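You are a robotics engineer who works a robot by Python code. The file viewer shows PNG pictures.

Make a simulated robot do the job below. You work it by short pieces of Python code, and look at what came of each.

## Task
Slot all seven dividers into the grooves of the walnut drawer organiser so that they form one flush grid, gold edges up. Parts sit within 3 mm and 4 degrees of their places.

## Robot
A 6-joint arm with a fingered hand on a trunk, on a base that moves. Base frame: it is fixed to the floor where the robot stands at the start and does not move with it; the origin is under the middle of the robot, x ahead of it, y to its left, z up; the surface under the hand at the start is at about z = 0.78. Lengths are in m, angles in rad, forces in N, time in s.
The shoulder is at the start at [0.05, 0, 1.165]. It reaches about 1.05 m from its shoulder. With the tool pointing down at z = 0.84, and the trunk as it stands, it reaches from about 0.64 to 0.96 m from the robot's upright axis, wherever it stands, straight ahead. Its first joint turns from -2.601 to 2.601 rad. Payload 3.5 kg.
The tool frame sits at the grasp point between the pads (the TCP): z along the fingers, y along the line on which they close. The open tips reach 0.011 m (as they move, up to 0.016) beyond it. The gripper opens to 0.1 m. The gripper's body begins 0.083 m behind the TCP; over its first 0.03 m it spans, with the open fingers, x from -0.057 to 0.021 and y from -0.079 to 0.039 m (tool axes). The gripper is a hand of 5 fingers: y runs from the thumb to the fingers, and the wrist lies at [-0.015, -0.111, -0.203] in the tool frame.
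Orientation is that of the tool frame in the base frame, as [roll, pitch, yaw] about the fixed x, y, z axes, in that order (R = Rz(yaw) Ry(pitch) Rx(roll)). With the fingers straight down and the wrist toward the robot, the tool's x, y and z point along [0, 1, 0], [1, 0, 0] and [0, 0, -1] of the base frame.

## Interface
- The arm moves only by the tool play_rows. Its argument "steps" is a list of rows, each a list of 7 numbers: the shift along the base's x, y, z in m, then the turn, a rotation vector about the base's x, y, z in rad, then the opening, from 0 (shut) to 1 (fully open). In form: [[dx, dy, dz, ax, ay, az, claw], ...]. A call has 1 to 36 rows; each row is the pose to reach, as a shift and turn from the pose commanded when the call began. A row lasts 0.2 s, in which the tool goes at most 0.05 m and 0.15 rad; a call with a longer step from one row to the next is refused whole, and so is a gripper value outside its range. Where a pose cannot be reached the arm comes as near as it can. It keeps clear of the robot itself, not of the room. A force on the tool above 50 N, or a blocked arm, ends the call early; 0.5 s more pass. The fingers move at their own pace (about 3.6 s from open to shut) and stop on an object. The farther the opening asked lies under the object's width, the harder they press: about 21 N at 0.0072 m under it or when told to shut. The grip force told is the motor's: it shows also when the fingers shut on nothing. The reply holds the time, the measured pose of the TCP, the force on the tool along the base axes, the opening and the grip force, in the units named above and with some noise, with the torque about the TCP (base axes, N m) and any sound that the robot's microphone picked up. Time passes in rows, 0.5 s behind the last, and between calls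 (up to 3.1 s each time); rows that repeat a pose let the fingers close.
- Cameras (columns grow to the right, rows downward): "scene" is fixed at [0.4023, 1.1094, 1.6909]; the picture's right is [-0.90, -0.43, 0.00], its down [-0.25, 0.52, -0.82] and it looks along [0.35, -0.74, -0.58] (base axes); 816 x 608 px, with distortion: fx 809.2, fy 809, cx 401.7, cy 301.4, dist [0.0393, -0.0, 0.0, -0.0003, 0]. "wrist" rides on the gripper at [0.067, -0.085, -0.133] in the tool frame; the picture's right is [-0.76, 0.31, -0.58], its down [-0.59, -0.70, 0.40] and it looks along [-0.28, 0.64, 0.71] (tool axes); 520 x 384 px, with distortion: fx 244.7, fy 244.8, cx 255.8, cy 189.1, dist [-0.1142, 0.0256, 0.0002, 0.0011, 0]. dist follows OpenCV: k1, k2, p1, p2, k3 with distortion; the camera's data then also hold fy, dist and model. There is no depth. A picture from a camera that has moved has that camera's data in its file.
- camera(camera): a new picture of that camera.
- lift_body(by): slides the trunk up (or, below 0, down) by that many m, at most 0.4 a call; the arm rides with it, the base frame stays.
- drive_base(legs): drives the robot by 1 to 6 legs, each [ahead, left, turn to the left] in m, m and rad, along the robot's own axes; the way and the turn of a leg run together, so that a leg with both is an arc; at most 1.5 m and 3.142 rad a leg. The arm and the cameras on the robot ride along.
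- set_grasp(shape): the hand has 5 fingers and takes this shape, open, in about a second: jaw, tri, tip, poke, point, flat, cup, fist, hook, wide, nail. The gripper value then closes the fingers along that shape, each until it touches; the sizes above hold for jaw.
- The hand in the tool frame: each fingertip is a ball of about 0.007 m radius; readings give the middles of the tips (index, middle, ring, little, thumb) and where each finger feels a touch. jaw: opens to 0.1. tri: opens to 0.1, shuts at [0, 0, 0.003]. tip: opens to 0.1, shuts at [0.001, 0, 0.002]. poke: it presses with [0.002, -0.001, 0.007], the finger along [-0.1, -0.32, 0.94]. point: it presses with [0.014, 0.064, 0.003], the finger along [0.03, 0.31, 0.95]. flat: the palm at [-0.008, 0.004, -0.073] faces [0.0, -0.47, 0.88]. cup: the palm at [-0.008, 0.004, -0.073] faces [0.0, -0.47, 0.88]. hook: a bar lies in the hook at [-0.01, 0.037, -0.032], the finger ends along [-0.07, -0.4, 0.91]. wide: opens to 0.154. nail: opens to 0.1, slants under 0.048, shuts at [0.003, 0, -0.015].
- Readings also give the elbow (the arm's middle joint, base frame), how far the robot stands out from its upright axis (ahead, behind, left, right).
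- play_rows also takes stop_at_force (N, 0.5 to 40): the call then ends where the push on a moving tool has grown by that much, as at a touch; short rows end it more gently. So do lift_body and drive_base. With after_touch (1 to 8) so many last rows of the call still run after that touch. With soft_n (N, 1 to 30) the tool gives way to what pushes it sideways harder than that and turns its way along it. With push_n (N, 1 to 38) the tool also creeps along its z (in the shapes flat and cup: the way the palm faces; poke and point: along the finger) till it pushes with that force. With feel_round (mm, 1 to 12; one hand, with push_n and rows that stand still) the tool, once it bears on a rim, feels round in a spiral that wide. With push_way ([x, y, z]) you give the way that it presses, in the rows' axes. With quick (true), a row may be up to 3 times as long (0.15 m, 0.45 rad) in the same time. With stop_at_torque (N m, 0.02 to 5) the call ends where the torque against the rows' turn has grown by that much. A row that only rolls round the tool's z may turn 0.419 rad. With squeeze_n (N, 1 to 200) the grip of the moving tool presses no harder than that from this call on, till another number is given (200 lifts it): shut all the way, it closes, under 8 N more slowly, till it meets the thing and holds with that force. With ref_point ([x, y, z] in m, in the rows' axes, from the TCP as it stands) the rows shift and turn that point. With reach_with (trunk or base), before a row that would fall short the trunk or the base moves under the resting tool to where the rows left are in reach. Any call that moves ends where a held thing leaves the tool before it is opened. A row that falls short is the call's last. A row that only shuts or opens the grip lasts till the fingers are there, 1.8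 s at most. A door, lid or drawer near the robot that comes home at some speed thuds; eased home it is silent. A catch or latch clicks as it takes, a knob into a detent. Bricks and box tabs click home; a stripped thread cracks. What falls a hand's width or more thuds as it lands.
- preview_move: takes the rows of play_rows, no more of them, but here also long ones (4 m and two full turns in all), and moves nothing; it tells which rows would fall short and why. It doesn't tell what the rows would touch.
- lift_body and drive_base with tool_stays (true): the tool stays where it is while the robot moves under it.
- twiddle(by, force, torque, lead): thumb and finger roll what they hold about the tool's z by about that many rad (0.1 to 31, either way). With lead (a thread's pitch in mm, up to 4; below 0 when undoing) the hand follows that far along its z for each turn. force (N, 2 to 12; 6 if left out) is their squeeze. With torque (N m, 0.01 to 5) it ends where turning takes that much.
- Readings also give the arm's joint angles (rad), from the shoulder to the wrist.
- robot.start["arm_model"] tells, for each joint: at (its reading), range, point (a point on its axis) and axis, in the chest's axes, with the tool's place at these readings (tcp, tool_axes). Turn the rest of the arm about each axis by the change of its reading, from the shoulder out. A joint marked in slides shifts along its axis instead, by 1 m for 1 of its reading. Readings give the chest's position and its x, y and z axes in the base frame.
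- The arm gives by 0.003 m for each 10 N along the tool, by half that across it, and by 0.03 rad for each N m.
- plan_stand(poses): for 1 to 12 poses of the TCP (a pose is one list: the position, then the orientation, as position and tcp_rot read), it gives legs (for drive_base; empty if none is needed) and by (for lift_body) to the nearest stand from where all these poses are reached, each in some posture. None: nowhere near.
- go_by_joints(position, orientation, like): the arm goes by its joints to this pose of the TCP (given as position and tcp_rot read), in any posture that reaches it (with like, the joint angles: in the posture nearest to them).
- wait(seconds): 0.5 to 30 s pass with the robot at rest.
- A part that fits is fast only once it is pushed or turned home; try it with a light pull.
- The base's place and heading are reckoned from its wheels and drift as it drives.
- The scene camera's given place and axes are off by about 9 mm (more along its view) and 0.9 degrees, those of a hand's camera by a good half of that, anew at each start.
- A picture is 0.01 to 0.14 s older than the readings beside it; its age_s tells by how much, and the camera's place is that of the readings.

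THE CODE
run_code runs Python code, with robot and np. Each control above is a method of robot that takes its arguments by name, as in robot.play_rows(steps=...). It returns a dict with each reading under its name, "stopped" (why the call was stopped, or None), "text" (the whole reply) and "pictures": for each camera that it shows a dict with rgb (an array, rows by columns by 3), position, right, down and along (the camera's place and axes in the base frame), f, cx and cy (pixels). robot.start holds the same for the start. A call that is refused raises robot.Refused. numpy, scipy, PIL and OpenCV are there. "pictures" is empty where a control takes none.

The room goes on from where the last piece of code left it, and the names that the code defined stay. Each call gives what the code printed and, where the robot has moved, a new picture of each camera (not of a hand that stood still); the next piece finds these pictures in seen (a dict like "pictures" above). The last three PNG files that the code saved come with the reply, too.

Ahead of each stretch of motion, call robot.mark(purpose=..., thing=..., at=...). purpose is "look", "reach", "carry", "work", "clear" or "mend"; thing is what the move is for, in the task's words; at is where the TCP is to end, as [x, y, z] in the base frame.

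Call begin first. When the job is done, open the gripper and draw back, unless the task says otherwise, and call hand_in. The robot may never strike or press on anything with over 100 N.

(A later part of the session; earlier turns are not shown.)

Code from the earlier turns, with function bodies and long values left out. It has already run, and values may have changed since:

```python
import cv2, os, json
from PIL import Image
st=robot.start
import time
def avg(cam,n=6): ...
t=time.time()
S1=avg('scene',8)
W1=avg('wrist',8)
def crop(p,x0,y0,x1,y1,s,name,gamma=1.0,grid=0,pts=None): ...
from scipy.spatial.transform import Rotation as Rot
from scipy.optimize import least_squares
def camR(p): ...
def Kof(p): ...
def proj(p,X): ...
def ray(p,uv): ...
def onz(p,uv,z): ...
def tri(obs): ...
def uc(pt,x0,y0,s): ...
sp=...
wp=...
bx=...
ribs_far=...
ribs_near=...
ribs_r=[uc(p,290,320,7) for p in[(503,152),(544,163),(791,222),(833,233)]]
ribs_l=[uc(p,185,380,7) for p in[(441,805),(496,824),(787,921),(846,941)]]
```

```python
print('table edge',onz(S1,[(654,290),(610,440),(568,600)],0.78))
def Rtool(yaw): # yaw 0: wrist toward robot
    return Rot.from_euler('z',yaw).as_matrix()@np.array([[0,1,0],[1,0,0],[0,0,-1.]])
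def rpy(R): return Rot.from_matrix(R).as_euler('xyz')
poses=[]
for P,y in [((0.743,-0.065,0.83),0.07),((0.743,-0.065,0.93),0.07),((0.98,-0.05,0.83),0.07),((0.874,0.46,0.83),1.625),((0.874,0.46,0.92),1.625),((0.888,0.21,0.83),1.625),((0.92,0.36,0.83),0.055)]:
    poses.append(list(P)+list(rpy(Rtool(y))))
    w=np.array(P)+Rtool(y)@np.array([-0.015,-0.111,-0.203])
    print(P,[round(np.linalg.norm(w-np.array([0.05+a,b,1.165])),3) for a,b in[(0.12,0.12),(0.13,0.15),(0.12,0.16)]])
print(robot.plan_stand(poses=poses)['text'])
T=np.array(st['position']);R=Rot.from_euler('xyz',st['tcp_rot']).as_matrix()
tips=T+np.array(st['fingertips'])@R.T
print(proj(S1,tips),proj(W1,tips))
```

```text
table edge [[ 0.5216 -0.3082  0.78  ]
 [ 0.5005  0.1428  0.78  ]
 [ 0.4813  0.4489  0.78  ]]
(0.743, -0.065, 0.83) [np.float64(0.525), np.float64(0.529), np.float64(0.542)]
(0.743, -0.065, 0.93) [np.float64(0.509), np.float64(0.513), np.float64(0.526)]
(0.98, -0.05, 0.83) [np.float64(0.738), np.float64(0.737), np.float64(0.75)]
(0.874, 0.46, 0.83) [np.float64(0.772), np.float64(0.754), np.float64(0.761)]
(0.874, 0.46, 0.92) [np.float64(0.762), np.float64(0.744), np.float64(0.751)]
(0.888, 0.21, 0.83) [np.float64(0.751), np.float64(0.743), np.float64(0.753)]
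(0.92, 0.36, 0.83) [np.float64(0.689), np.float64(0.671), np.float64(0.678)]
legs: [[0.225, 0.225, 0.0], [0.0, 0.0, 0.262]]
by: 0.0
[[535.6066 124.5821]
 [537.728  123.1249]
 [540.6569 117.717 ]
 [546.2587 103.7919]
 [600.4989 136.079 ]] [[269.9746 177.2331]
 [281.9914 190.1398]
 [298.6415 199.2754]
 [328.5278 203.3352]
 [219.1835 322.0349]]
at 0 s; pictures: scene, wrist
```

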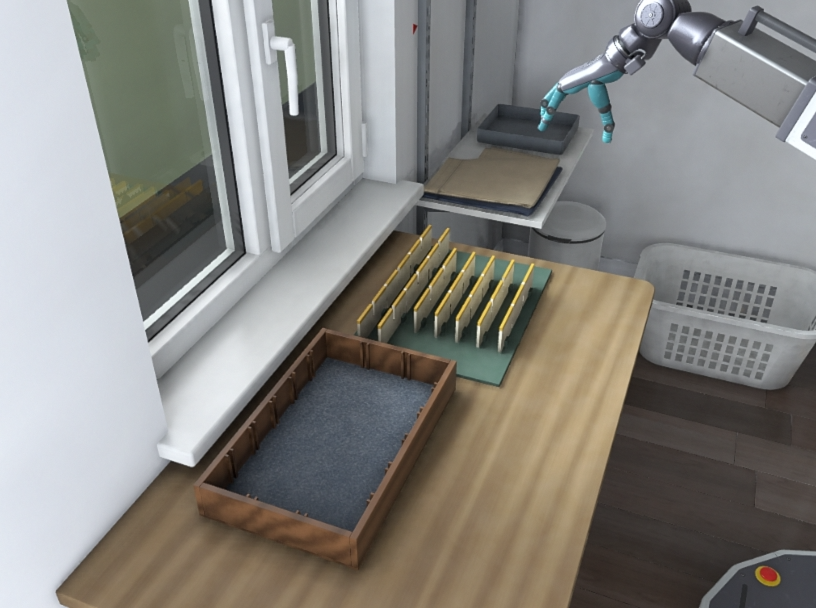

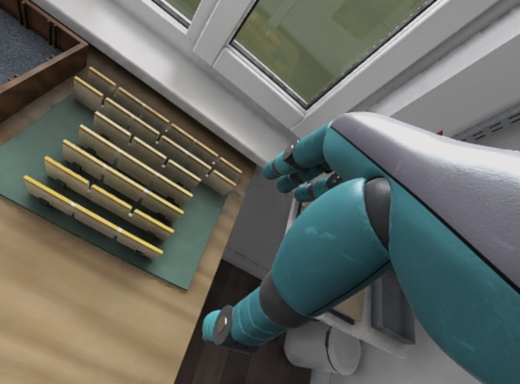

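```python
AM=st['arm_model']
def fk(q):
    R=np.eye(3);t=np.zeros(3)
    for i in range(7):
        a=np.array(AM['axis'][i]);n=np.linalg.norm(a)
        if n==0: continue
        a=a/n;d=q[i]-AM['at'][i];p=np.array(AM['point'][i])
        if AM['slides'][i]: Ri=np.eye(3);ti=a*d
        else: Ri=Rot.from_rotvec(a*d).as_matrix();ti=p-Ri@p
        t=R@ti+t;R=R@Ri
    return R@np.array(AM['tcp'])+t,R@np.array(AM['tool_axes']).T
def ik(P,R,base,q0=None):
    idx=[0,1,3,4,5,6];q0=np.array(AM['at'] if q0 is None else q0)
    def f(x):
        q=q0.copy();q[idx]=x;p,r=fk(q)
        return np.r_[p+base-P,0.2*Rot.from_matrix(r@R.T).as_rotvec()]
    s=least_squares(f,q0[idx]);q=q0.copy();q[idx]=s.x;return q,s.cost
for ps in poses:
    print(np.array(ps[:3]),ik(np.array(ps[:3]),Rot.from_euler('xyz',ps[3:]).as_matrix(),np.array([0.12,0.15,1.1645])))
```

```text
[ 0.743 -0.065  0.83 ] (array([ 0.4744,  1.3229,  0.    ,  0.0564,  0.4488, -0.8019, -0.7735]), np.float64(4.721001566564714e-18))
[ 0.743 -0.065  0.93 ] (array([ 0.4744,  1.5101,  0.    ,  0.0409,  0.3868, -0.9732, -0.6757]), np.float64(2.2700270478683313e-22))
[ 0.98 -0.05  0.83] (array([ 0.3079,  1.3936,  0.    ,  0.2658,  0.3127, -0.8069, -0.5271]), np.float64(2.9785483893928614e-19))
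[0.874 0.46  0.83 ] (array([-0.2694,  1.3975,  0.    ,  0.2829,  0.6554, -1.3031, -1.5045]), np.float64(2.6398620012030333e-26))
[0.874 0.46  0.92 ] (array([-0.2694,  1.5156,  0.    ,  0.2726,  0.6394, -1.3973, -1.4315]), np.float64(1.702877987249294e-27))
[0.888 0.21  0.83 ] (array([ 0.0676,  1.395 ,  0.    ,  0.2717,  0.6418, -1.5028, -1.7738]), np.float64(3.9018299481962774e-22))
[0.92 0.36 0.83] (array([-0.2877,  1.376 ,  0.    ,  0.1995, -0.2047, -0.7533,  0.3371]), np.float64(4.984186549543717e-17))
at 0 s; pictures: none, as the robot has not moved
```

```python
robot.mark(purpose='reach',thing='dividers on the mat',at=[0.83,-0.06,1.124])
r=robot.drive_base(legs=[[0.12,0.15,0.0]])
print(r['text'])
LOG=[r]
S2=avg('scene',4);W2=avg('wrist',8)
print({k:v for k,v in W2.items() if k in('position','right','down','along')})
print({k:v for k,v in r['pictures']['wrist'].items() if k in('position','right','down','along')})
for i in range(3): print(repr(list(robot.camera(camera='wrist')['pictures']['wrist']['position'])))
crop(W2,0,0,520,384,2.5,'c.png',0.7,20)
```

```text
time_s: 1.9
position: [0.831, -0.0571, 1.1235]
tcp_rot: [3.141, 0.0, 1.576]
ft_force: [-0.6, 0.0, -0.2]
torque: [0.0, -0.02, 0.0]
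finger_gap: 0.0997
gripper_force: 0.1
shape: jaw
fingertips: [[0.0055, 0.0556, 0.0001], [-0.0113, 0.0567, 0.004], [-0.0277, 0.0569, 0.0001], [-0.0428, 0.0535, -0.0209], [0.0001, -0.0582, 0.0029]]
joint angles: [0.387, 1.836, 0.0, 0.136, 0.243, -1.236, -0.396]
elbow: [0.6318, -0.0386, 1.2995]
trunk travel left (down, up): [-0.66, 0.05]
robot x, y, heading: [0.1191, 0.1489, 0.002]
stands out: [0.782, 0.325, 0.31, 0.31]
chest position: [0.1181, 0.1497, 1.1648]
chest axes: [[1.0, 0.0031, 0.0005], [-0.0031, 1.0, -0.0003], [-0.0005, 0.0003, 1.0]]
{'position': array([0.7462, 0.0081, 1.256 ]), 'right': array([ 0.3077, -0.7566,  0.5768]), 'down': array([-0.7016, -0.59  , -0.3997]), 'along': array([ 0.6427, -0.2817, -0.7124])}
Traceback (most recent call last):
  File "code7", line 8, in <module>
    print({k:v for k,v in r['pictures']['wrist'].items() if k in('position','right','down','along')})
                          ~~~~~~~~~~~~~^^^^^^^^^
KeyError: 'wrist'
at 2 s; pictures: scene, wrist
```

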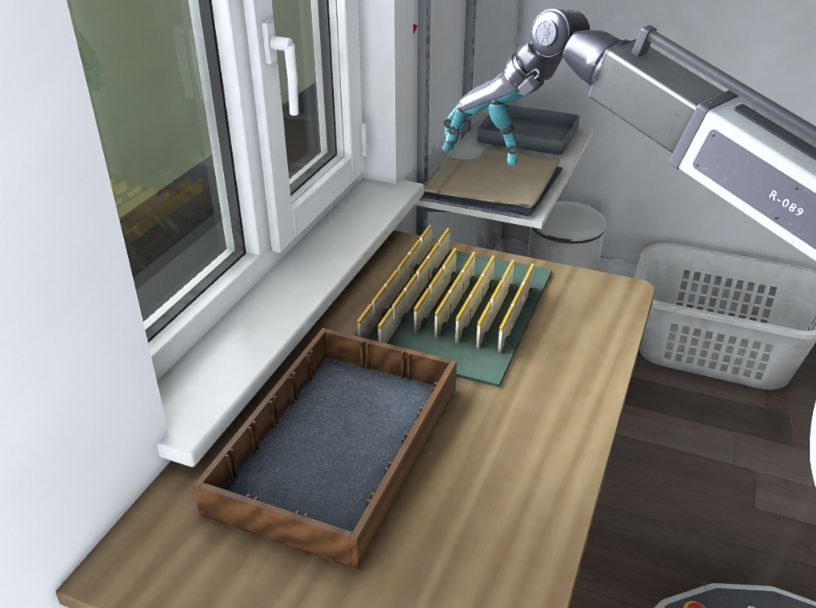

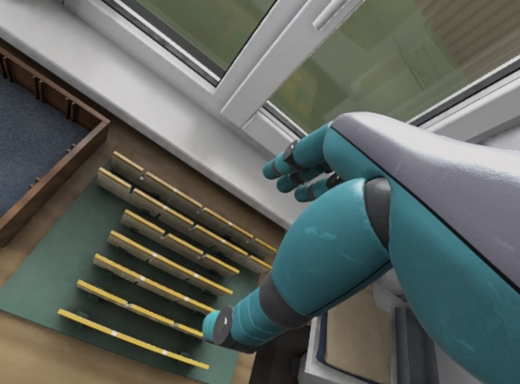

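```python
for i in range(3): print(repr(list(robot.camera(camera='wrist')['pictures']['wrist']['position'])))
print(seen['wrist']['position'])
crop(W2,45,140,295,380,5,'a.png',0.7,10)
crop(W2,0,30,130,260,5,'b.png',0.6,10)
import os; print(os.cpu_count())
```

```text
[np.float64(0.7462), np.float64(0.0081), np.float64(1.256)]
[np.float64(0.7462), np.float64(0.0081), np.float64(1.256)]
[np.float64(0.7462), np.float64(0.0081), np.float64(1.256)]
[0.7462 0.0081 1.256 ]
2
at 2 s; pictures: a.png, b.png
```

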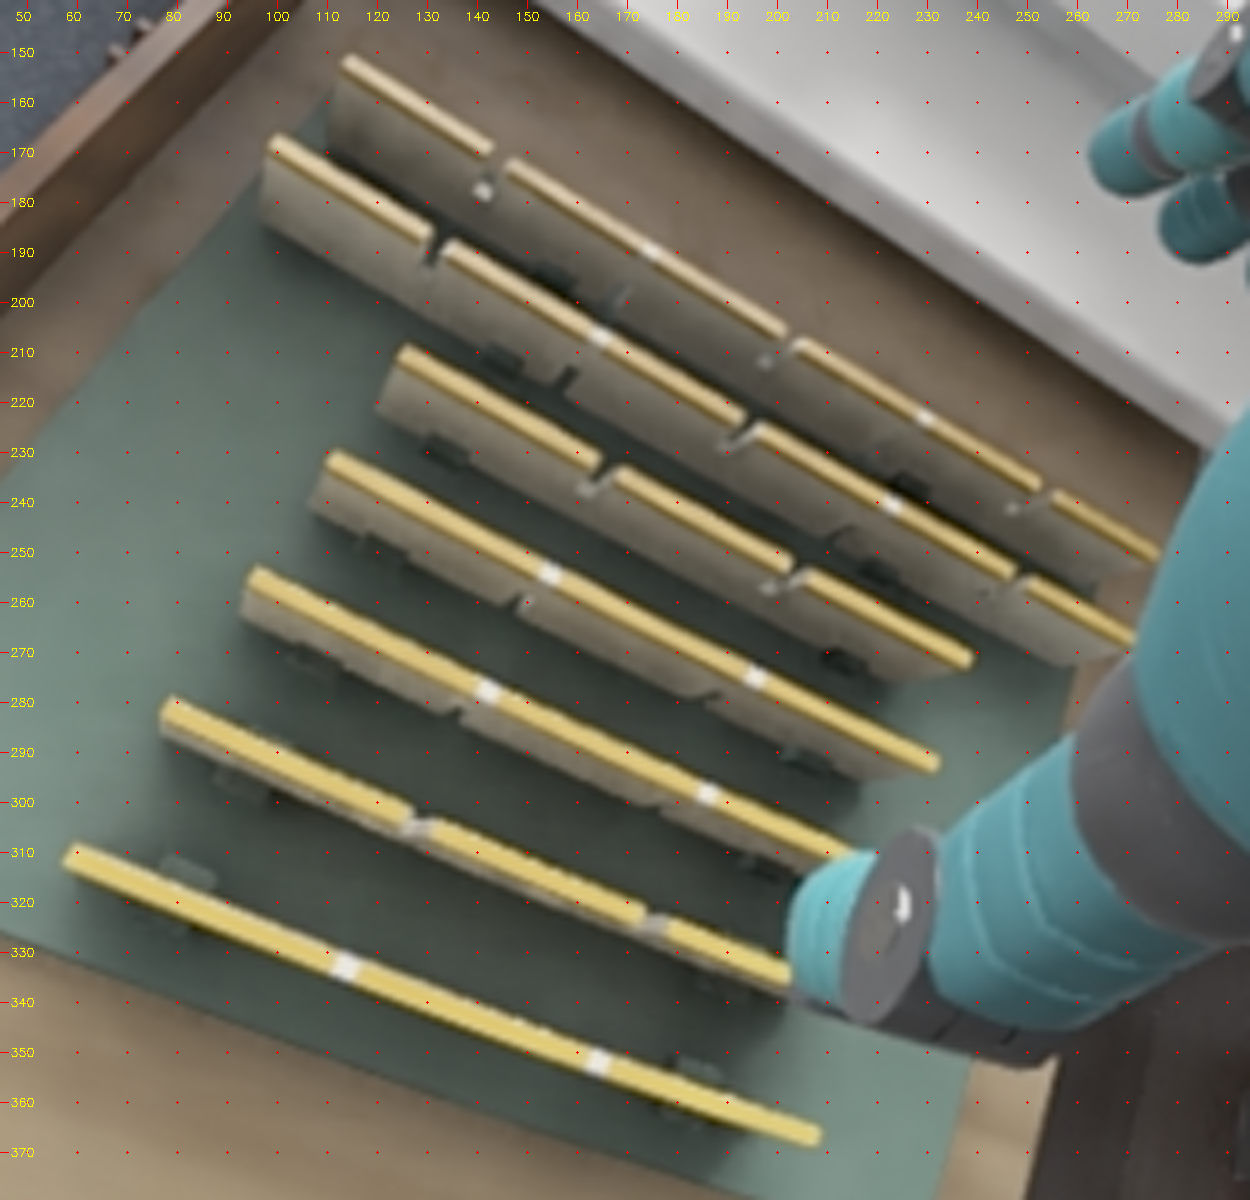

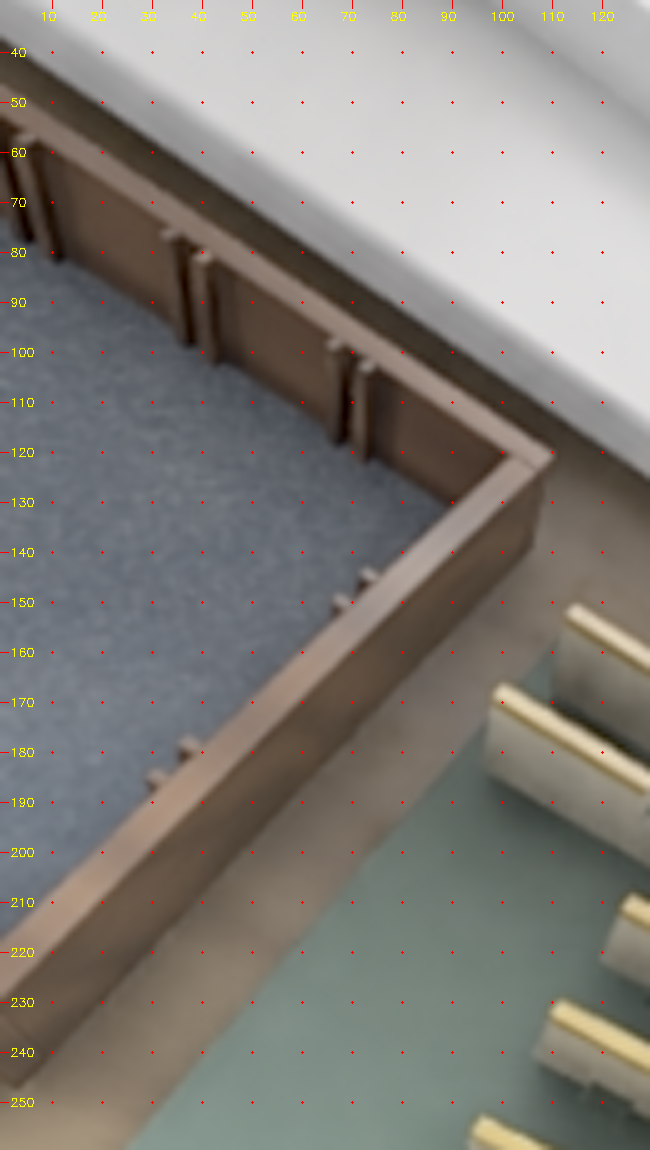

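```python
from collections import OrderedDict
from scipy.ndimage import map_coordinates, gaussian_filter
P=OrderedDict();PR={}
def par(n,v,s):
    v=np.atleast_1d(np.array(v,float));P[n]=v.copy();PR[n]=(v.copy(),np.ones(len(v))*s)
par('sc',np.zeros(6),np.array([.007,.007,.012,.012,.012,.012]))
par('wc',np.zeros(6),np.array([.004,.004,.006,.007,.007,.007]))
par('sci',np.zeros(4),np.array([.004,1.5,1.5,.005]))
par('wci',np.zeros(4),np.array([.004,1.0,1.0,.004]))
par('box',[0.879,0.337,0.84,0,0,0.054],np.array([.03,.03,.02,.001,.001,.05]))
# inner half a,b, wall t, H, floor depth D, gap g, rib w, rib e, rib drop h, px, py
par('bd',[0.114,0.186,0.009,0.06,0.055,0.008,0.004,0.005,0.002,0.076,0.062],np.array([.003,.003,.002,.005,.005,.001,.001,.001,.002,.002,.002]))
# Ls, Ll, T, Hd, slot w, gold h
par('dd',[0.226,0.370,0.006,0.052,0.008,0.003],np.array([.003,.003,.001,.005,.001,.001]))
names=['L1','L2','A','B','C','D','E']
for i,k in enumerate(names):
    par('d_'+k,[0.98-0.04*i,-0.075-0.003*i,0.84,0,0,0.07],np.array([.03,.03,.02,.001,.02,.05]))
VIEWS=OrderedDict()
def addview(name,p,kind,objs,sig=None):
    if kind=='wrist': par('v_'+name,np.zeros(6),np.array(sig if sig is not None else [.0003]*3+[.001]*3))
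    VIEWS[name]=dict(p=p,kind=kind,objs=dict(objs),pts=[],ed=[],mask=None,w=1.0)
def rv(v): return cv2.Rodrigues(np.array(v,float))[0]
def cam(name,Q=None):
    Q=Q or P;V=VIEWS[name];p=V['p'];k='sc' if V['kind']=='scene' else 'wc'
    if 'R0' not in V: V['R0']=camR(p)
    R=V['R0'];c=p['position']+R@Q[k][:3];R=R@rv(Q[k][3:])
    if k=='wc': c=c+Q['v_'+name][:3];R=rv(Q['v_'+name][3:])@R
    i=Q[k+'i'];d=np.array(p['dist'],float).copy();d[0]+=i[3]
    return dict(position=c,right=R[:,0],down=R[:,1],along=R[:,2],R=R,f=p['f']*(1+i[0]),fy=p['fy']*(1+i[0]),cx=p['cx']+i[1],cy=p['cy']+i[2],dist=d)
_camR=camR
def camR(p):
    if 'R' in p: return p['R']
    R=np.array([p['right'],p['down'],p['along']]).T
    U,_,Vt=np.linalg.svd(R); return U@Vt
def pose(v): return v[:3],rv([0,0,v[5]])@rv([v[3],v[4],0])
def tow(v,X):
    t,R=pose(v);return np.asarray(X)@R.T+t
def slots(k,Q):
    px,py=Q['bd'][9:11]
    if k[0]=='L': return [(-2*py,1),(-py,0),(0,1),(py,0),(2*py,1)]
    return [(-px/2,int(k in 'AD')),(px/2,int(k in 'AD'))]
def dlen(k,Q): return Q['dd'][1] if k[0]=='L' else Q['dd'][0]
def geo_div(k,Q,boxes=False):
    L=dlen(k,Q)/2;T=Q['dd'][2]/2;H=Q['dd'][3];w=Q['dd'][4]/2;hg=Q['dd'][5]
    sl=slots(k,Q);ys=[-L]+[y+s*w for y,_ in sl for s in(-1,1)]+[L]
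    if boxes:
        B=[((-T,ys[2*i],-H),(T,ys[2*i+1],0)) for i in range(len(sl)+1)]
        B+=[((-T,y-w,-H),(T,y+w,-H/2)) if up else ((-T,y-w,-H/2),(T,y+w,0)) for y,up in sl]
        return np.array(B)
    E=[]
    for i in range(len(sl)+1):
        a,b=ys[2*i],ys[2*i+1]
        for x in(-T,T):
            E+=[((x,a,0),(x,b,0)),((x,a,-H),(x,b,-H))]
        E+=[((-T,a,0),(T,a,0)),((-T,b,0),(T,b,0))]
    for y in(-L,L):
        for x in(-T,T): E.append(((x,y,-hg),(x,y,-H)))
        E.append(((-T,y,-H),(T,y,-H)))
    for y,up in sl:
        for s in(-w,w):
            for x in(-T,T): E.append(((x,y+s,-hg),(x,y+s,-H/2)) if up else ((x,y+s,-H/2),(x,y+s,-H)))
    return np.array(E)
def geo_box(Q,boxes=False):
    a,b,t,H,D,g,w,e,h,px,py=Q['bd'];A=a+t;Bb=b+t
    ribs=[]
    for s in(-1,1):
        for i in range(5):
            for q in(-1,1):
                y=(i-2)*py+q*(g+w)/2; ribs.append(((min(s*a,s*(a-e)),y-w/2,-D),(max(s*a,s*(a-e)),y+w/2,-h)))
        for i in(-.5,.5):
            for q in(-1,1):
                x=i*px+q*(g+w)/2; ribs.append(((x-w/2,min(s*b,s*(b-e)),-D),(x+w/2,max(s*b,s*(b-e)),-h)))
    if boxes:
        return np.array([((-A,-Bb,-H),(-a,Bb,0)),((a,-Bb,-H),(A,Bb,0)),((-a,-Bb,-H),(a,-b,0)),((-a,b,-H),(a,Bb,0)),((-a,-b,-H),(a,b,-D))]+ribs)
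    E=[]
    for (x,y,z) in[(A,Bb,0),(a,b,0),(a,b,-D),(A,Bb,-H)]:
        c=[(-x,-y,z),(x,-y,z),(x,y,z),(-x,y,z)]
        E+=[(c[i],c[(i+1)%4]) for i in range(4)]
    for sx in(-1,1):
        for sy in(-1,1): E.append(((sx*A,sy*Bb,0),(sx*A,sy*Bb,-H)))
    for s in(-1,1):
        for i in range(5):
            for o in(-g/2-w,-g/2,g/2,g/2+w):
                y=(i-2)*py+o;E.append(((s*(a-e),y,-h),(s*(a-e),y,-D)))
        for i in(-.5,.5):
            for o in(-g/2-w,-g/2,g/2,g/2+w):
                x=i*px+o;E.append(((x,s*(b-e),-h),(x,s*(b-e),-D)))
    return np.array(E)
def geo(k,Q,boxes=False): return geo_box(Q,boxes) if k=='box' else geo_div(k,Q,boxes)
def vres(name,Q):
    V=VIEWS[name];c=cam(name,Q);out=[]
    if V['pts']:
        X=np.array([tow(Q[V['objs'][k]],f(Q)) if k else f(Q) for k,f,uv,s in V['pts']])
        out.append(((proj(c,X)-np.array([x[2] for x in V['pts']]))/np.array([x[3] for x in V['pts']])[:,None]).ravel())
    for k,idx,s,uv,n,w in V['ed']:
        E=geo(k,Q);X=E[idx,0]*(1-s[:,None])+E[idx,1]*s[:,None]
        out.append(((proj(c,tow(Q[V['objs'][k]],X))-uv)*n).sum(1)*w*V['w'])
    return np.concatenate(out) if out else np.zeros(0)
def vdeps(name):
    V=VIEWS[name];k='sc' if V['kind']=='scene' else 'wc'
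    return set([k,k+'i','v_'+name,'bd','dd']+list(V['objs'].values()))
EXTRA=[]
def solve(free=None,views=None,it=6,verbose=False):
    global COV,OFF
    views=list(VIEWS) if views is None else views
    free=list(P) if free is None else free
    off={};n=0
    for k in free: off[k]=n;n+=len(P[k])
    for _ in range(it):
        Hh=np.zeros((n,n));g=np.zeros(n)
        for k in free:
            m,s=PR[k];i=np.arange(len(m))+off[k];Hh[i,i]+=1/s**2;g[i]+=(P[k]-m)/s**2
        terms=[((lambda Q,v=v:vres(v,Q)),vdeps(v),True) for v in views]+[(f,d,False) for f,d in EXTRA]
        for f,deps,rob in terms:
            ks=[k for k in free if k in deps]
            if not ks: continue
            r0=f(P)
            if len(r0)==0: continue
            cols=[];ii=[]
            for k in ks:
                for j in range(len(P[k])):
                    h=1e-6;o=P[k][j];P[k][j]=o+h;cols.append((f(P)-r0)/h);P[k][j]=o;ii.append(off[k]+j)
            J=np.array(cols).T;w=1/(1+(r0/1.0)**2) if rob else np.ones(len(r0))
            Hh[np.ix_(ii,ii)]+=J.T@(J*w[:,None]);g[ii]+=J.T@(w*r0)
        d=-np.linalg.solve(Hh,g)
        for k in free: P[k]+=d[off[k]:off[k]+len(P[k])]
    COV=np.linalg.inv(Hh);OFF=off
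def sd(k): return np.sqrt(np.diag(COV))[OFF[k]:OFF[k]+len(P[k])]
def show(ks=None):
    for k in (ks or OFF): print(k,P[k],'+-',sd(k) if k in OFF else '')
OBJ0={'box':'box',**{k:'d_'+k for k in names}}
addview('S1',S1,'scene',OBJ0);addview('W1',W1,'wrist',OBJ0,[.003,.003,.0005,.001,.001,.004]);addview('W2',W2,'wrist',OBJ0)
wp2={'L1':[(346,60),(651,251),(924,417),None],'L2':[(273,140),(600,336),(893,505),None],'A':[(403,352),None,None,(972,661)],'B':[(330,457),(550,573),(756,677),(939,764)],'C':[(253,574),(489,691),(707,794),None],'D':[(167,705),None,None,None],'E':[(67,853),(346,967),(598,1062),(821,1137)]}
def dpt(k,j):
    def f(Q):
        L=dlen(k,Q)/2;m=Q['bd'][10] if k[0]=='L' else Q['bd'][9]/2
        return np.array([0,[L,m,-m,-L][j],0])
    return f
for vn,tab,o in[('S1',sp,(345,215,6)),('W1',wp,(10,55,5)),('W2',wp2,(45,140,5))]:
    for k in tab:
        for j,a in enumerate(tab[k]):
            if a: VIEWS[vn]['pts'].append((k,dpt(k,j),uc(a,*o),0.3 if j in(1,2) else 0.6))
def bcorner(sx,sy,outer,bottom=0):
    return lambda Q:np.array([sx*(Q['bd'][0]+outer*Q['bd'][2]),sy*(Q['bd'][1]+outer*Q['bd'][2]),-bottom*Q['bd'][3]])
def ribx(s,j):
    def f(Q):
        a,b,t,H,D,g,w,e,h,px,py=Q['bd'];return np.array([s*(a-e/2),(j//2-2)*py+(2*(j%2)-1)*(g+w)/2,-h])
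    return f
def riby(s,j):
    def f(Q):
        a,b,t,H,D,g,w,e,h,px,py=Q['bd'];return np.array([-((j//2-.5)*px+(2*(j%2)-1)*(g+w)/2),s*(b-e/2),-h])
    return f
pts=VIEWS['S1']['pts']
for k,v in bx.items():
    o,a,b=k.split('_');pts.append(('box',bcorner(1 if a=='far' else -1,1 if b=='left' else -1,o=='o'),v,0.7))
pts+=[('box',bcorner(-1,1,1,1),uc((548,1048),280,420,7),.8),('box',bcorner(1,1,1,1),uc((103,942),185,380,7),.8)]
for j in range(10): pts+=[('box',ribx(1,j),ribs_far[j],.5),('box',ribx(-1,j),ribs_near[j],.5)]
for j in range(4): pts+=[('box',riby(-1,j),ribs_r[j],.5),('box',riby(1,j),ribs_l[j],.5)]
for vn,o,cs,rx,ry in[('W1',(0,0,8),[(712,355),(640,340)],[(441,203),(391,166),(186,22)],[(423,450),(380,473),(133,603),(80,634)]),('W2',(0,30,5),[(555,456),(512,453)],[(368,365),(337,344),(205,256),(171,234),(27,138)],[(369,577),(342,602),(189,746),(157,779)])]:
    pts=VIEWS[vn]['pts']
    pts+=[('box',bcorner(1,-1,1),uc(cs[0],*o),.6),('box',bcorner(1,-1,0),uc(cs[1],*o),.6)]
    pts+=[('box',ribx(1,j),uc(a,*o),.5) for j,a in enumerate(rx)]+[('box',riby(-1,j),uc(a,*o),.5) for j,a in enumerate(ry)]
EXTRA.append((lambda Q:np.array([(Q['d_'+k][2]-Q['d_B'][2])/0.0002 for k in names]),set('d_'+k for k in names)))
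solve(it=25);show()
for v in VIEWS: print(v,np.sqrt(np.mean(vres(v,P)**2)))
print(proj(cam('S1'),tips))
```

```text
sc [ 0.0012  0.0052 -0.0082  0.0064 -0.0088  0.0011] +- [0.0054 0.004  0.0078 0.0025 0.0042 0.0031]
wc [ 0.0007  0.0021  0.0045 -0.0073 -0.0043  0.0035] +- [0.0034 0.0035 0.0046 0.0038 0.0047 0.0035]
sci [-0.0013  0.2423  0.1396 -0.0004] +- [0.0035 1.4407 1.4659 0.0049]
wci [ 0.0013  0.4148 -0.4088 -0.0007] +- [0.0036 0.8841 0.867  0.0016]
box [ 0.8859  0.3465  0.8481 -0.0001  0.0001  0.06  ] +- [0.0042 0.0041 0.0041 0.001  0.001  0.0045]
bd [ 0.1138  0.1853  0.0099  0.0603  0.055   0.0083  0.0043  0.0046 -0.0002  0.0762  0.062 ] +- [0.0007 0.0009 0.0004 0.0013 0.005  0.0007 0.0007 0.0006 0.0005 0.0004 0.0003]
dd [0.2266 0.3698 0.006  0.052  0.008  0.003 ] +- [0.0012 0.0019 0.001  0.005  0.001  0.001 ]
d_L1 [ 0.9869 -0.0697  0.8485  0.0001 -0.      0.0714] +- [0.0047 0.0042 0.0041 0.001  0.02   0.0052]
d_L2 [ 0.9471 -0.0723  0.8485 -0.      0.      0.0712] +- [0.0046 0.0041 0.0041 0.001  0.02   0.0051]
d_A [ 0.9075 -0.0753  0.8485 -0.      0.      0.0735] +- [0.0046 0.0041 0.0041 0.001  0.02   0.0063]
d_B [ 0.8674 -0.0779  0.8485  0.     -0.      0.0712] +- [0.0045 0.004  0.0041 0.001  0.02   0.0056]
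d_C [ 0.8275 -0.0806  0.8485  0.      0.      0.0694] +- [0.0045 0.004  0.0041 0.001  0.02   0.0057]
d_D [ 0.7882 -0.0836  0.8485 -0.      0.      0.0731] +- [0.0045 0.004  0.0041 0.001  0.02   0.0061]
d_E [ 0.7478 -0.0862  0.8485 -0.      0.      0.0713] +- [0.0044 0.0039 0.0041 0.001  0.02   0.0052]
v_W1 [ 0.0008  0.0014 -0.0002  0.0002  0.0002  0.0007] +- [0.0011 0.0012 0.0004 0.0009 0.0009 0.0016]
v_W2 [-0.     -0.      0.0001 -0.0001 -0.0001 -0.0001] +- [0.0003 0.0003 0.0003 0.0009 0.001  0.001 ]
S1 0.48870117061550994
W1 0.4440222548540162
W2 0.3685487766030455
[[541.1935 128.0229]
 [543.3157 126.5913]
 [546.2276 121.2326]
 [551.7682 107.4056]
 [605.7769 139.187 ]]
at 2 s; pictures: none, as the robot has not moved
```

```python
MOUNT=[]
def addmount(r,p):
    R=Rot.from_euler('xyz',r['tcp_rot']).as_matrix();T=np.array(r['position'])
    MOUNT.append((R.T@(p['position']-T),R.T@camR(p)))
addmount(st,W1);addmount(LOG[0],W2)
def toolpose(p=None):
    if p is None: p=robot.camera(camera='wrist')['pictures']['wrist']
    t=np.mean([m[0] for m in MOUNT],0);Rm=Rot.from_matrix([m[1] for m in MOUNT]).mean().as_matrix()
    R=camR(p)@Rm.T;return p['position']-R@t,R
def ease(n):
    s=np.arange(1,n+1)/n;return s*s*(3-2*s)
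def play(rows,**kw):
    r=robot.play_rows(steps=[[float(x) for x in q] for q in rows],**kw);LOG.append(r)
    p=r['pictures'].get('wrist') or robot.camera(camera='wrist')['pictures']['wrist']
    addmount(r,p);r['cam']={k:v for k,v in p.items() if k!='rgb'};r['pictures']={}
    skip=('elbow','trunk','stands','chest','robot x','shape')
    print('\n'.join(l for l in r['text'].split('\n') if not l.startswith(skip)));print('stopped:',r['stopped'])
    T,R=toolpose(p);print('tool',T,rpy(R))
    return r
def line_rows(dp,dr,claw,n):
    return [list(np.array(dp)*s)+list(np.array(dr)*s)+[claw] for s in ease(n)]
T,R=toolpose()
yaw=0.0715
tgt=tow(P['d_D'],[0,0.018,0])+[0,0,0.035]
dr=Rot.from_matrix(Rtool(yaw)@R.T).as_rotvec()
robot.mark(purpose='reach',thing='first short divider with top slots',at=[float(x) for x in tgt-[0,0,0.048]])
r=play(line_rows(tgt-T,dr,0.24,13))
S3=avg('scene',4);W3=avg('wrist',8)
crop(W3,0,0,520,384,2.5,'c.png',0.7,20)
crop(S3,420,130,620,360,5,'a.png',0.7,10)
```

```text
time_s: 5.6
position: [0.7886, -0.0656, 0.8844]
tcp_rot: [3.141, 0.0, 1.645]
ft_force: [-0.8, -0.3, 0.1]
torque: [-0.04, -0.01, -0.03]
finger_gap: 0.0216
gripper_force: 0.1
fingertips: [[0.0063, 0.0186, 0.0042], [-0.0108, 0.0194, 0.0034], [-0.0266, 0.0193, 0.0011], [-0.0428, 0.022, -0.011], [0.0002, -0.0212, 0.003]]
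joint angles: [0.442, 1.433, 0.0, 0.089, 0.391, -0.89, -0.675]
joints allow a turn about the tool's z of: [2.793, -2.094]
stopped: None
tool [ 0.7873 -0.0657  0.8836] [ 3.1411 -0.0011  1.646 ]
at 6 s; pictures: scene, wrist, c.png, a.png
```

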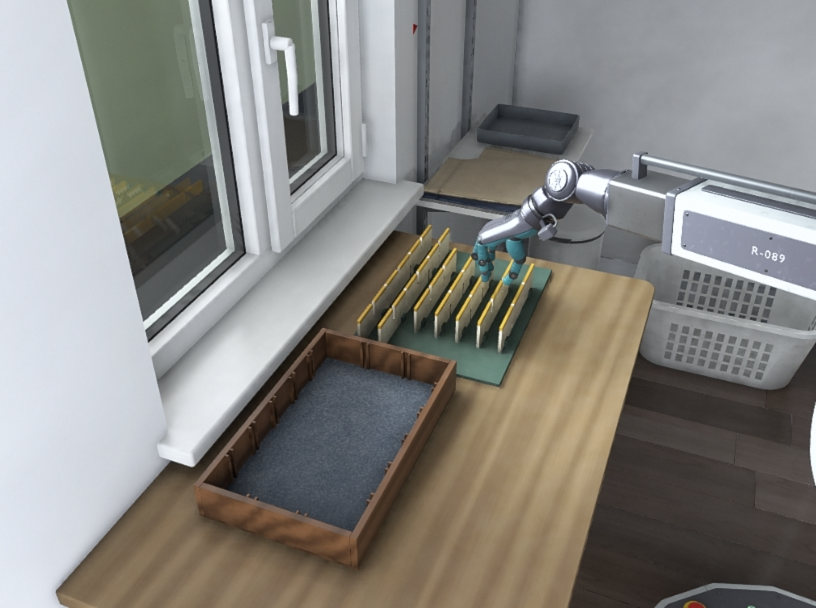

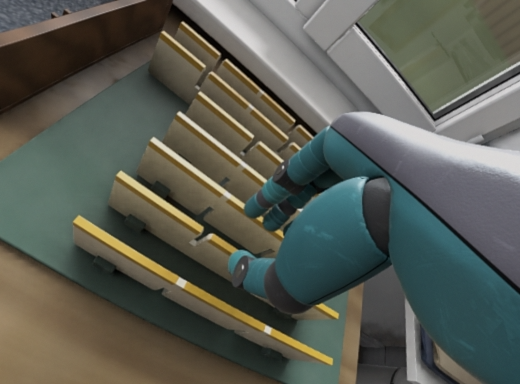

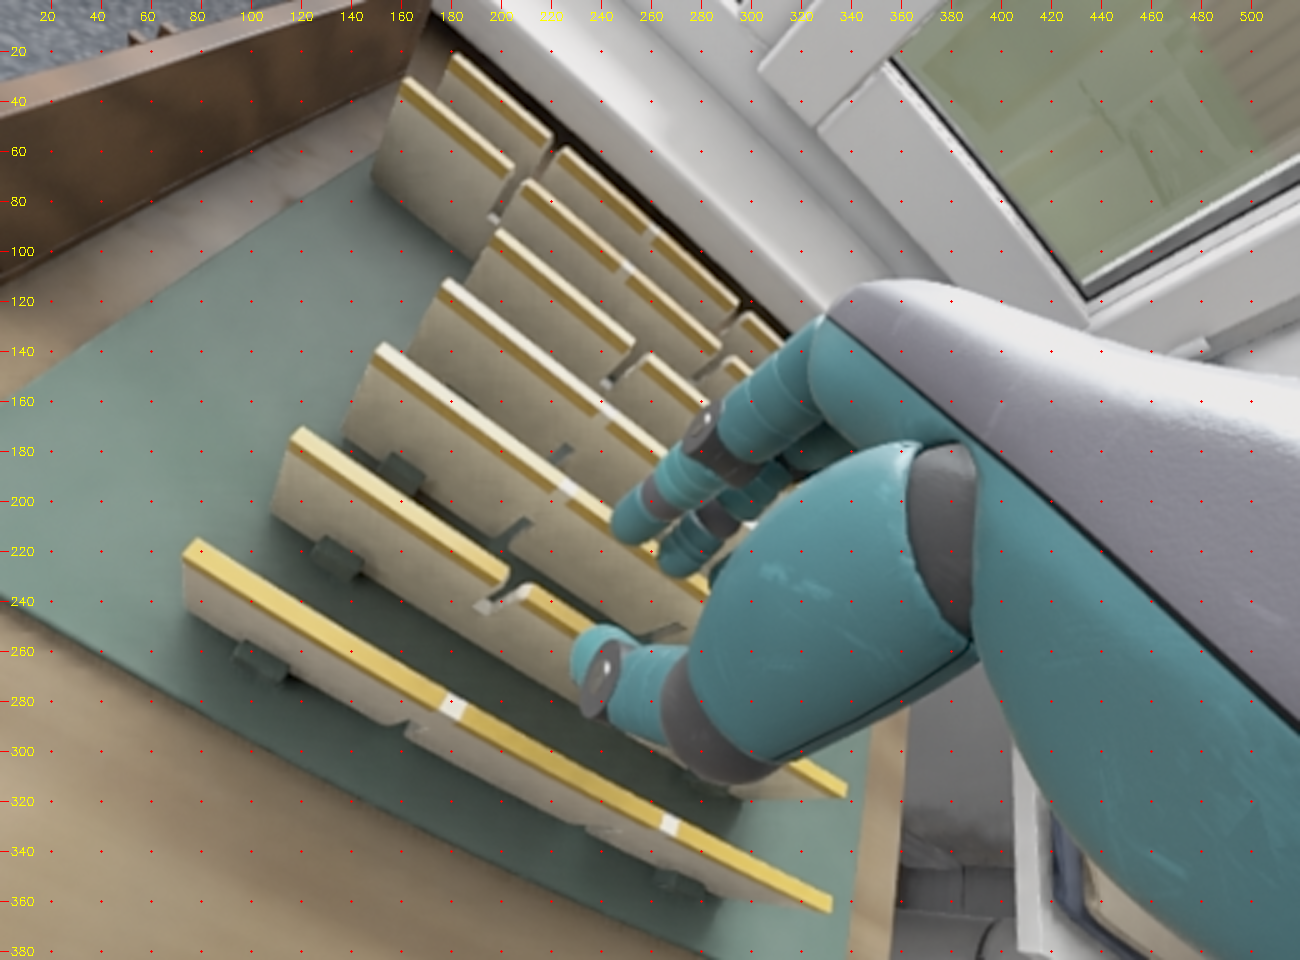

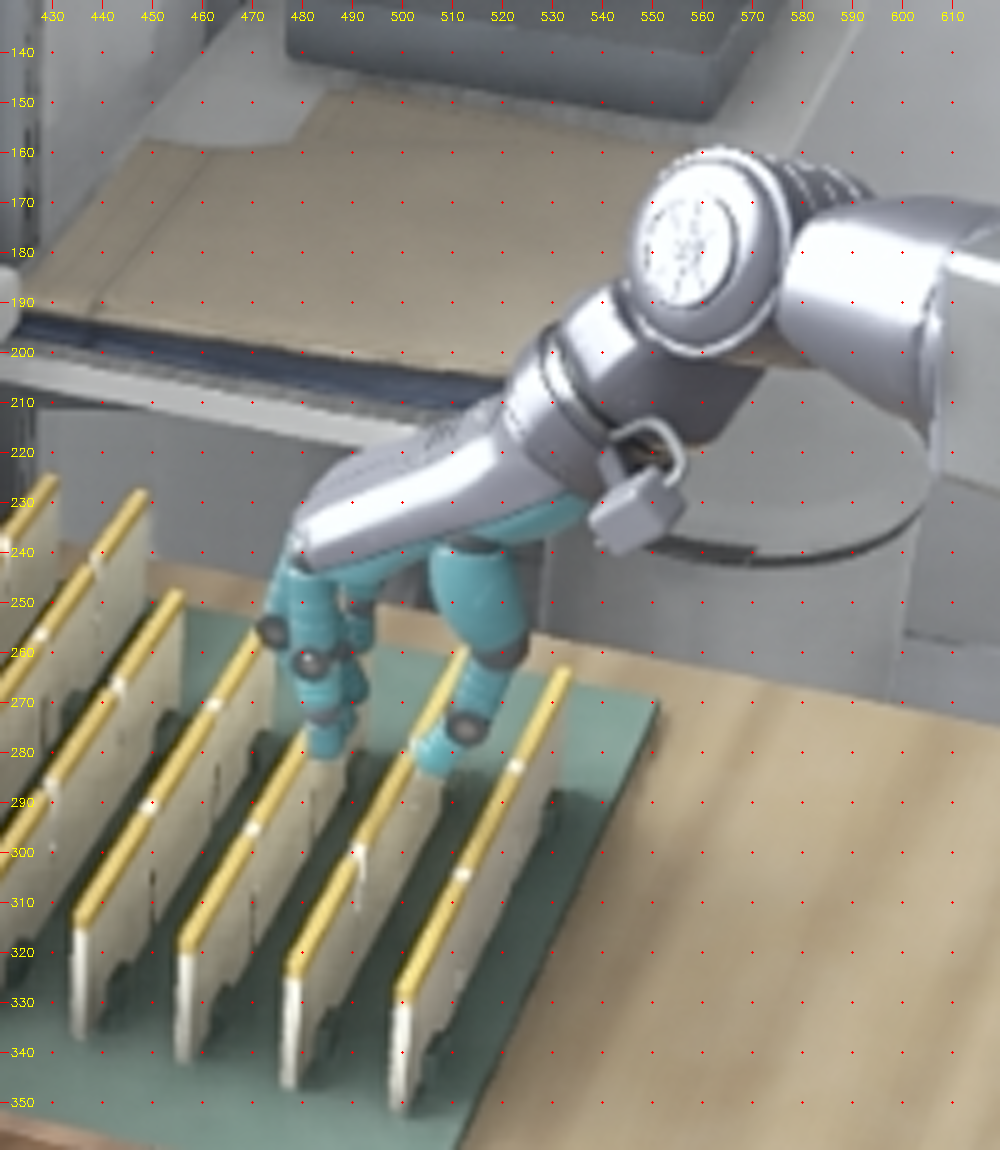

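```python
def handmask(p,kind):
    im=gaussian_filter(p['flt'],(1,1,0));R,G,B=im[...,0],im[...,1],im[...,2]
    m=((R<0.66*G)&(B>0.93*G)&(B<1.25*G)&(G>22)).astype(np.uint8)
    m=cv2.morphologyEx(m,cv2.MORPH_OPEN,np.ones((3,3),np.uint8))
    if kind=='wrist':
        cv2.fillPoly(m,[np.array([(328,124),(345,110),(385,110),(440,135),(520,145),(520,384),(470,384),(410,320),(385,260),(360,200),(325,150)],np.int32)],1)
        m=cv2.morphologyEx(m,cv2.MORPH_CLOSE,cv2.getStructuringElement(2,(31,31)));m=cv2.dilate(m,cv2.getStructuringElement(2,(15,15)))
    else:
        m=cv2.morphologyEx(m,cv2.MORPH_CLOSE,cv2.getStructuringElement(2,(15,15)));m=cv2.dilate(m,cv2.getStructuringElement(2,(9,9)))
    return m>0
def visible(name,Xw,c):
    V=VIEWS[name];vis=np.ones(len(Xw),bool)
    for k,pn in V['objs'].items():
        t,R=pose(P[pn]);B=geo(k,P,True);o=(c['position']-t)@R;X=(Xw-t)@R
        d=o-X;d/=np.linalg.norm(d,axis=1)[:,None];d[np.abs(d)<1e-9]=1e-9
        t1=(B[None,:,0]+2e-5-X[:,None])/d[:,None];t2=(B[None,:,1]-2e-5-X[:,None])/d[:,None]
        tn=np.minimum(t1,t2).max(2);tf=np.maximum(t1,t2).min(2)
        vis&=~((tf>tn)&(tf>0.0003)).any(1)
    return vis
def samples(name,step=2.5):
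    V=VIEWS[name];c=cam(name);h,w=V['p']['rgb'].shape[:2];out=[]
    for k,pn in V['objs'].items():
        E=geo(k,P);Ew=tow(P[pn],E.reshape(-1,3)).reshape(-1,2,3)
        dm=np.linalg.norm(Ew.mean(1)-c['position'],axis=1)
        a=Ew[:,0]-c['position'];b=Ew[:,1]-c['position']
        ang=np.arccos(np.clip((a*b).sum(1)/np.linalg.norm(a,axis=1)/np.linalg.norm(b,axis=1),-1,1))*c['f']
        idx=[];s=[]
        for i,l in enumerate(ang):
            if l<2.5: continue
            n=max(1,int((l-3)/step)+1);m=min(0.5,1.8/l)
            s+=list(np.linspace(m,1-m,n)) if n>1 else [0.5];idx+=[i]*n
        idx=np.array(idx,int);s=np.array(s)
        X=Ew[idx,0]*(1-s[:,None])+Ew[idx,1]*s[:,None];D=Ew[idx,1]-Ew[idx,0];D/=np.linalg.norm(D,axis=1)[:,None]
        Xc=(X-c['position'])@c['R'];ok=(Xc[:,2]>0.02)&(np.hypot(Xc[:,0],Xc[:,1])<1.7*Xc[:,2])
        uv=proj(c,X);tg=proj(c,X+1e-4*D)-uv;tg/=np.linalg.norm(tg,axis=1)[:,None]
        ok&=(uv[:,0]>4)&(uv[:,0]<w-5)&(uv[:,1]>4)&(uv[:,1]<h-5)
        ok[ok]=visible(name,X[ok],c)
        if V['mask'] is not None: ok[ok]=~V['mask'][uv[ok,1].round().astype(int),uv[ok,0].round().astype(int)]
        out.append((k,idx[ok],s[ok],uv[ok],tg[ok]))
    return out
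from scipy.spatial import cKDTree
def measure(name,rng=1.5,only=None,thr=4.0,minsep=2.2):
    V=VIEWS[name];im=V['p']['flt'];V['ed']=[]
    SS=samples(name);alluv=np.vstack([x[3] for x in SS]);alltg=np.vstack([x[4] for x in SS]);tree=cKDTree(alluv)
    ts=np.arange(-rng-1,rng+1.01,0.125)
    for k,idx,s,uv,tg in SS:
        if len(idx)==0 or (only and k not in only): continue
        n=np.c_[-tg[:,1],tg[:,0]]
        Q=uv[:,None,None]+ts[None,:,None,None]*n[:,None,None]+np.array([-1,-.5,0,.5,1])[None,None,:,None]*tg[:,None,None]
        pr=np.stack([map_coordinates(im[...,ch],[Q[...,1],Q[...,0]],order=3,mode='nearest').mean(2) for ch in range(3)],-1)
        gr=(pr[:,8:]-pr[:,:-8]);g=np.sqrt((gr**2).mean(2));t=ts[4:-4]
        lm=np.zeros_like(g,bool);lm[:,1:-1]=(g[:,1:-1]>=g[:,:-2])&(g[:,1:-1]>g[:,2:]);lm&=np.abs(t)<=rng
        sc=np.where(lm,g*np.exp(-0.5*(t/(0.8*rng))**2),0);j=np.clip(sc.argmax(1),1,len(t)-2);ar=np.arange(len(j))
        g0,gm,gp=g[ar,j],g[ar,j-1],g[ar,j+1];tt=t[j]+0.125*0.5*(gm-gp)/np.minimum(gm-2*g0+gp,-1e-9)
        ok=(sc.max(1)>0)&(g0>thr)
        sep=np.full(len(j),99.)
        for i,nb in enumerate(tree.query_ball_point(uv,5)):
            dd=alluv[nb]-uv[i];dn=np.abs(dd@n[i]);m=(np.abs(alltg[nb]@tg[i])>0.9)&(dn>0.15)&(np.abs(dd@tg[i])<2.5)
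            if m.any(): sep[i]=dn[m].min()
        ok&=sep>minsep
        sg=np.sqrt(0.25**2+(2.5/np.maximum(g0,1e-3))**2+np.where(sep<3.5,0.35,0)**2)
        V['ed'].append((k,idx[ok],s[ok],(uv+tt[:,None]*n)[ok],n[ok],1/sg[ok]))
def overlay(name,x0,y0,x1,y1,s,fn,gamma=0.7,meas=True):
    V=VIEWS[name];c=cv2.resize(V['p']['flt'][y0:y1,x0:x1],None,fx=s,fy=s,interpolation=cv2.INTER_CUBIC)
    c=(255*(np.clip(c,0,255)/255)**gamma).astype(np.uint8).copy()
    def dot(u,v,col):
        X=int(round((u-x0+.5)*s-.5));Y=int(round((v-y0+.5)*s-.5))
        if 0<=X<c.shape[1]-1 and 0<=Y<c.shape[0]-1: cv2.circle(c,(X,Y),1,col,-1)
    for k,idx,ss,uv,tg in samples(name):
        for u,v in uv: dot(u,v,(255,0,0))
    if meas:
        for e in V['ed']:
            for u,v in e[3]: dot(u,v,(0,255,0))
    Image.fromarray(c).save(fn)
addview('W3',W3,'wrist',OBJ0)
for v in ('W1','W2','W3'): VIEWS[v]['mask']=handmask(VIEWS[v]['p'],'wrist')
P['dd'][5]=0.006;PR['dd'][0][5]=0.006
wp3={'L1':[(456,52),(652,228),None,None],'L2':[(406,78),(628,266),None,None],'A':[(499,230),None,None,None],'B':[(447,280),(609,411),None,None],'C':[(381,346),(568,487),None,None],'D':[(298,432),None,None,(847,790)],'E':[(191,545),(453,707),(670,823),(832,904)]}
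for k in wp3:
    for j,a in enumerate(wp3[k]):
        if a: VIEWS['W3']['pts'].append((k,dpt(k,j),uc(a,0,0,2.5),0.6))
solve(it=10)
for rng in (3,2,1.5,1.2):
    for v in VIEWS: measure(v,rng if v=='W3' else min(rng,2))
    solve(it=5)
show()
for v in VIEWS: print(v,len(vres(v,P)),np.sqrt(np.mean(vres(v,P)**2)))
overlay('W3',0,0,360,384,3.5,'a.png');overlay('S1',180,210,560,580,3.5,'b.png')
crop(W3,215,150,325,320,7,'c.png',0.7,10,pts=proj(cam('W3'),toolpose()[0]+np.array(r['fingertips'])@toolpose()[1].T))
```

```text
sc [ 0.0011  0.0052 -0.0073  0.0071 -0.0109  0.0005] +- [0.0051 0.0033 0.0057 0.0018 0.0035 0.0023]
wc [ 0.0045  0.0026  0.0084 -0.0079 -0.0086  0.0026] +- [0.0031 0.0031 0.0041 0.0024 0.0022 0.0028]
sci [ 0.     -1.4765 -0.2105 -0.0061] +- [0.0022 1.1619 1.3818 0.0043]
wci [ 0.0022 -0.0398 -0.6863  0.0004] +- [0.0014 0.4603 0.3766 0.0004]
box [0.8877 0.3434 0.8457 0.0002 0.0012 0.061 ] +- [0.0036 0.0035 0.0037 0.0007 0.0008 0.0039]
bd [ 0.1146  0.1865  0.0096  0.0617  0.0561  0.0069  0.0048  0.0053 -0.0002  0.0761  0.0621] +- [0.0003 0.0004 0.     0.0001 0.0002 0.0002 0.0002 0.0001 0.0002 0.0002 0.0001]
dd [0.2271 0.3705 0.0054 0.056  0.0061 0.006 ] +- [0.0005 0.0008 0.     0.0002 0.0001 0.001 ]
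d_L1 [ 0.9892 -0.0737  0.846   0.      0.0035  0.0703] +- [0.0035 0.0035 0.0037 0.0008 0.0031 0.0039]
d_L2 [ 0.9495 -0.0765  0.8459 -0.0002  0.0006  0.0708] +- [0.0035 0.0035 0.0037 0.0007 0.0024 0.0039]
d_A [ 0.9096 -0.0795  0.846  -0.0001  0.0022  0.0715] +- [0.0035 0.0034 0.0037 0.0009 0.0023 0.0039]
d_B [ 0.8697 -0.0824  0.8459  0.0001  0.0036  0.0712] +- [0.0035 0.0034 0.0037 0.0008 0.002  0.0039]
d_C [ 0.8298 -0.0853  0.8459 -0.0005  0.0023  0.0709] +- [0.0035 0.0034 0.0037 0.0008 0.0017 0.0039]
d_D [ 0.7898 -0.0881  0.8459 -0.0002  0.0023  0.0711] +- [0.0035 0.0033 0.0037 0.0008 0.0015 0.0039]
d_E [ 0.7497 -0.091   0.8461 -0.      0.0004  0.0715] +- [0.0035 0.0033 0.0037 0.0008 0.0014 0.0039]
v_W1 [ 0.      0.0003 -0.0003  0.0009 -0.0003  0.0026] +- [0.0007 0.0006 0.0003 0.0007 0.0007 0.0008]
v_W2 [-0.0003 -0.0002  0.0001  0.0003  0.0005  0.0006] +- [0.0003 0.0003 0.0003 0.0007 0.0008 0.0007]
v_W3 [ 0.0003  0.0002 -0.     -0.0011  0.     -0.0008] +- [0.0003 0.0003 0.0003 0.0007 0.0007 0.0007]
S1 1626 0.6276727286475424
W1 876 0.529069707607393
W2 1253 0.523901932800872
W3 1192 0.5513339054100034
at 6 s; pictures: a.png, b.png, c.png
```

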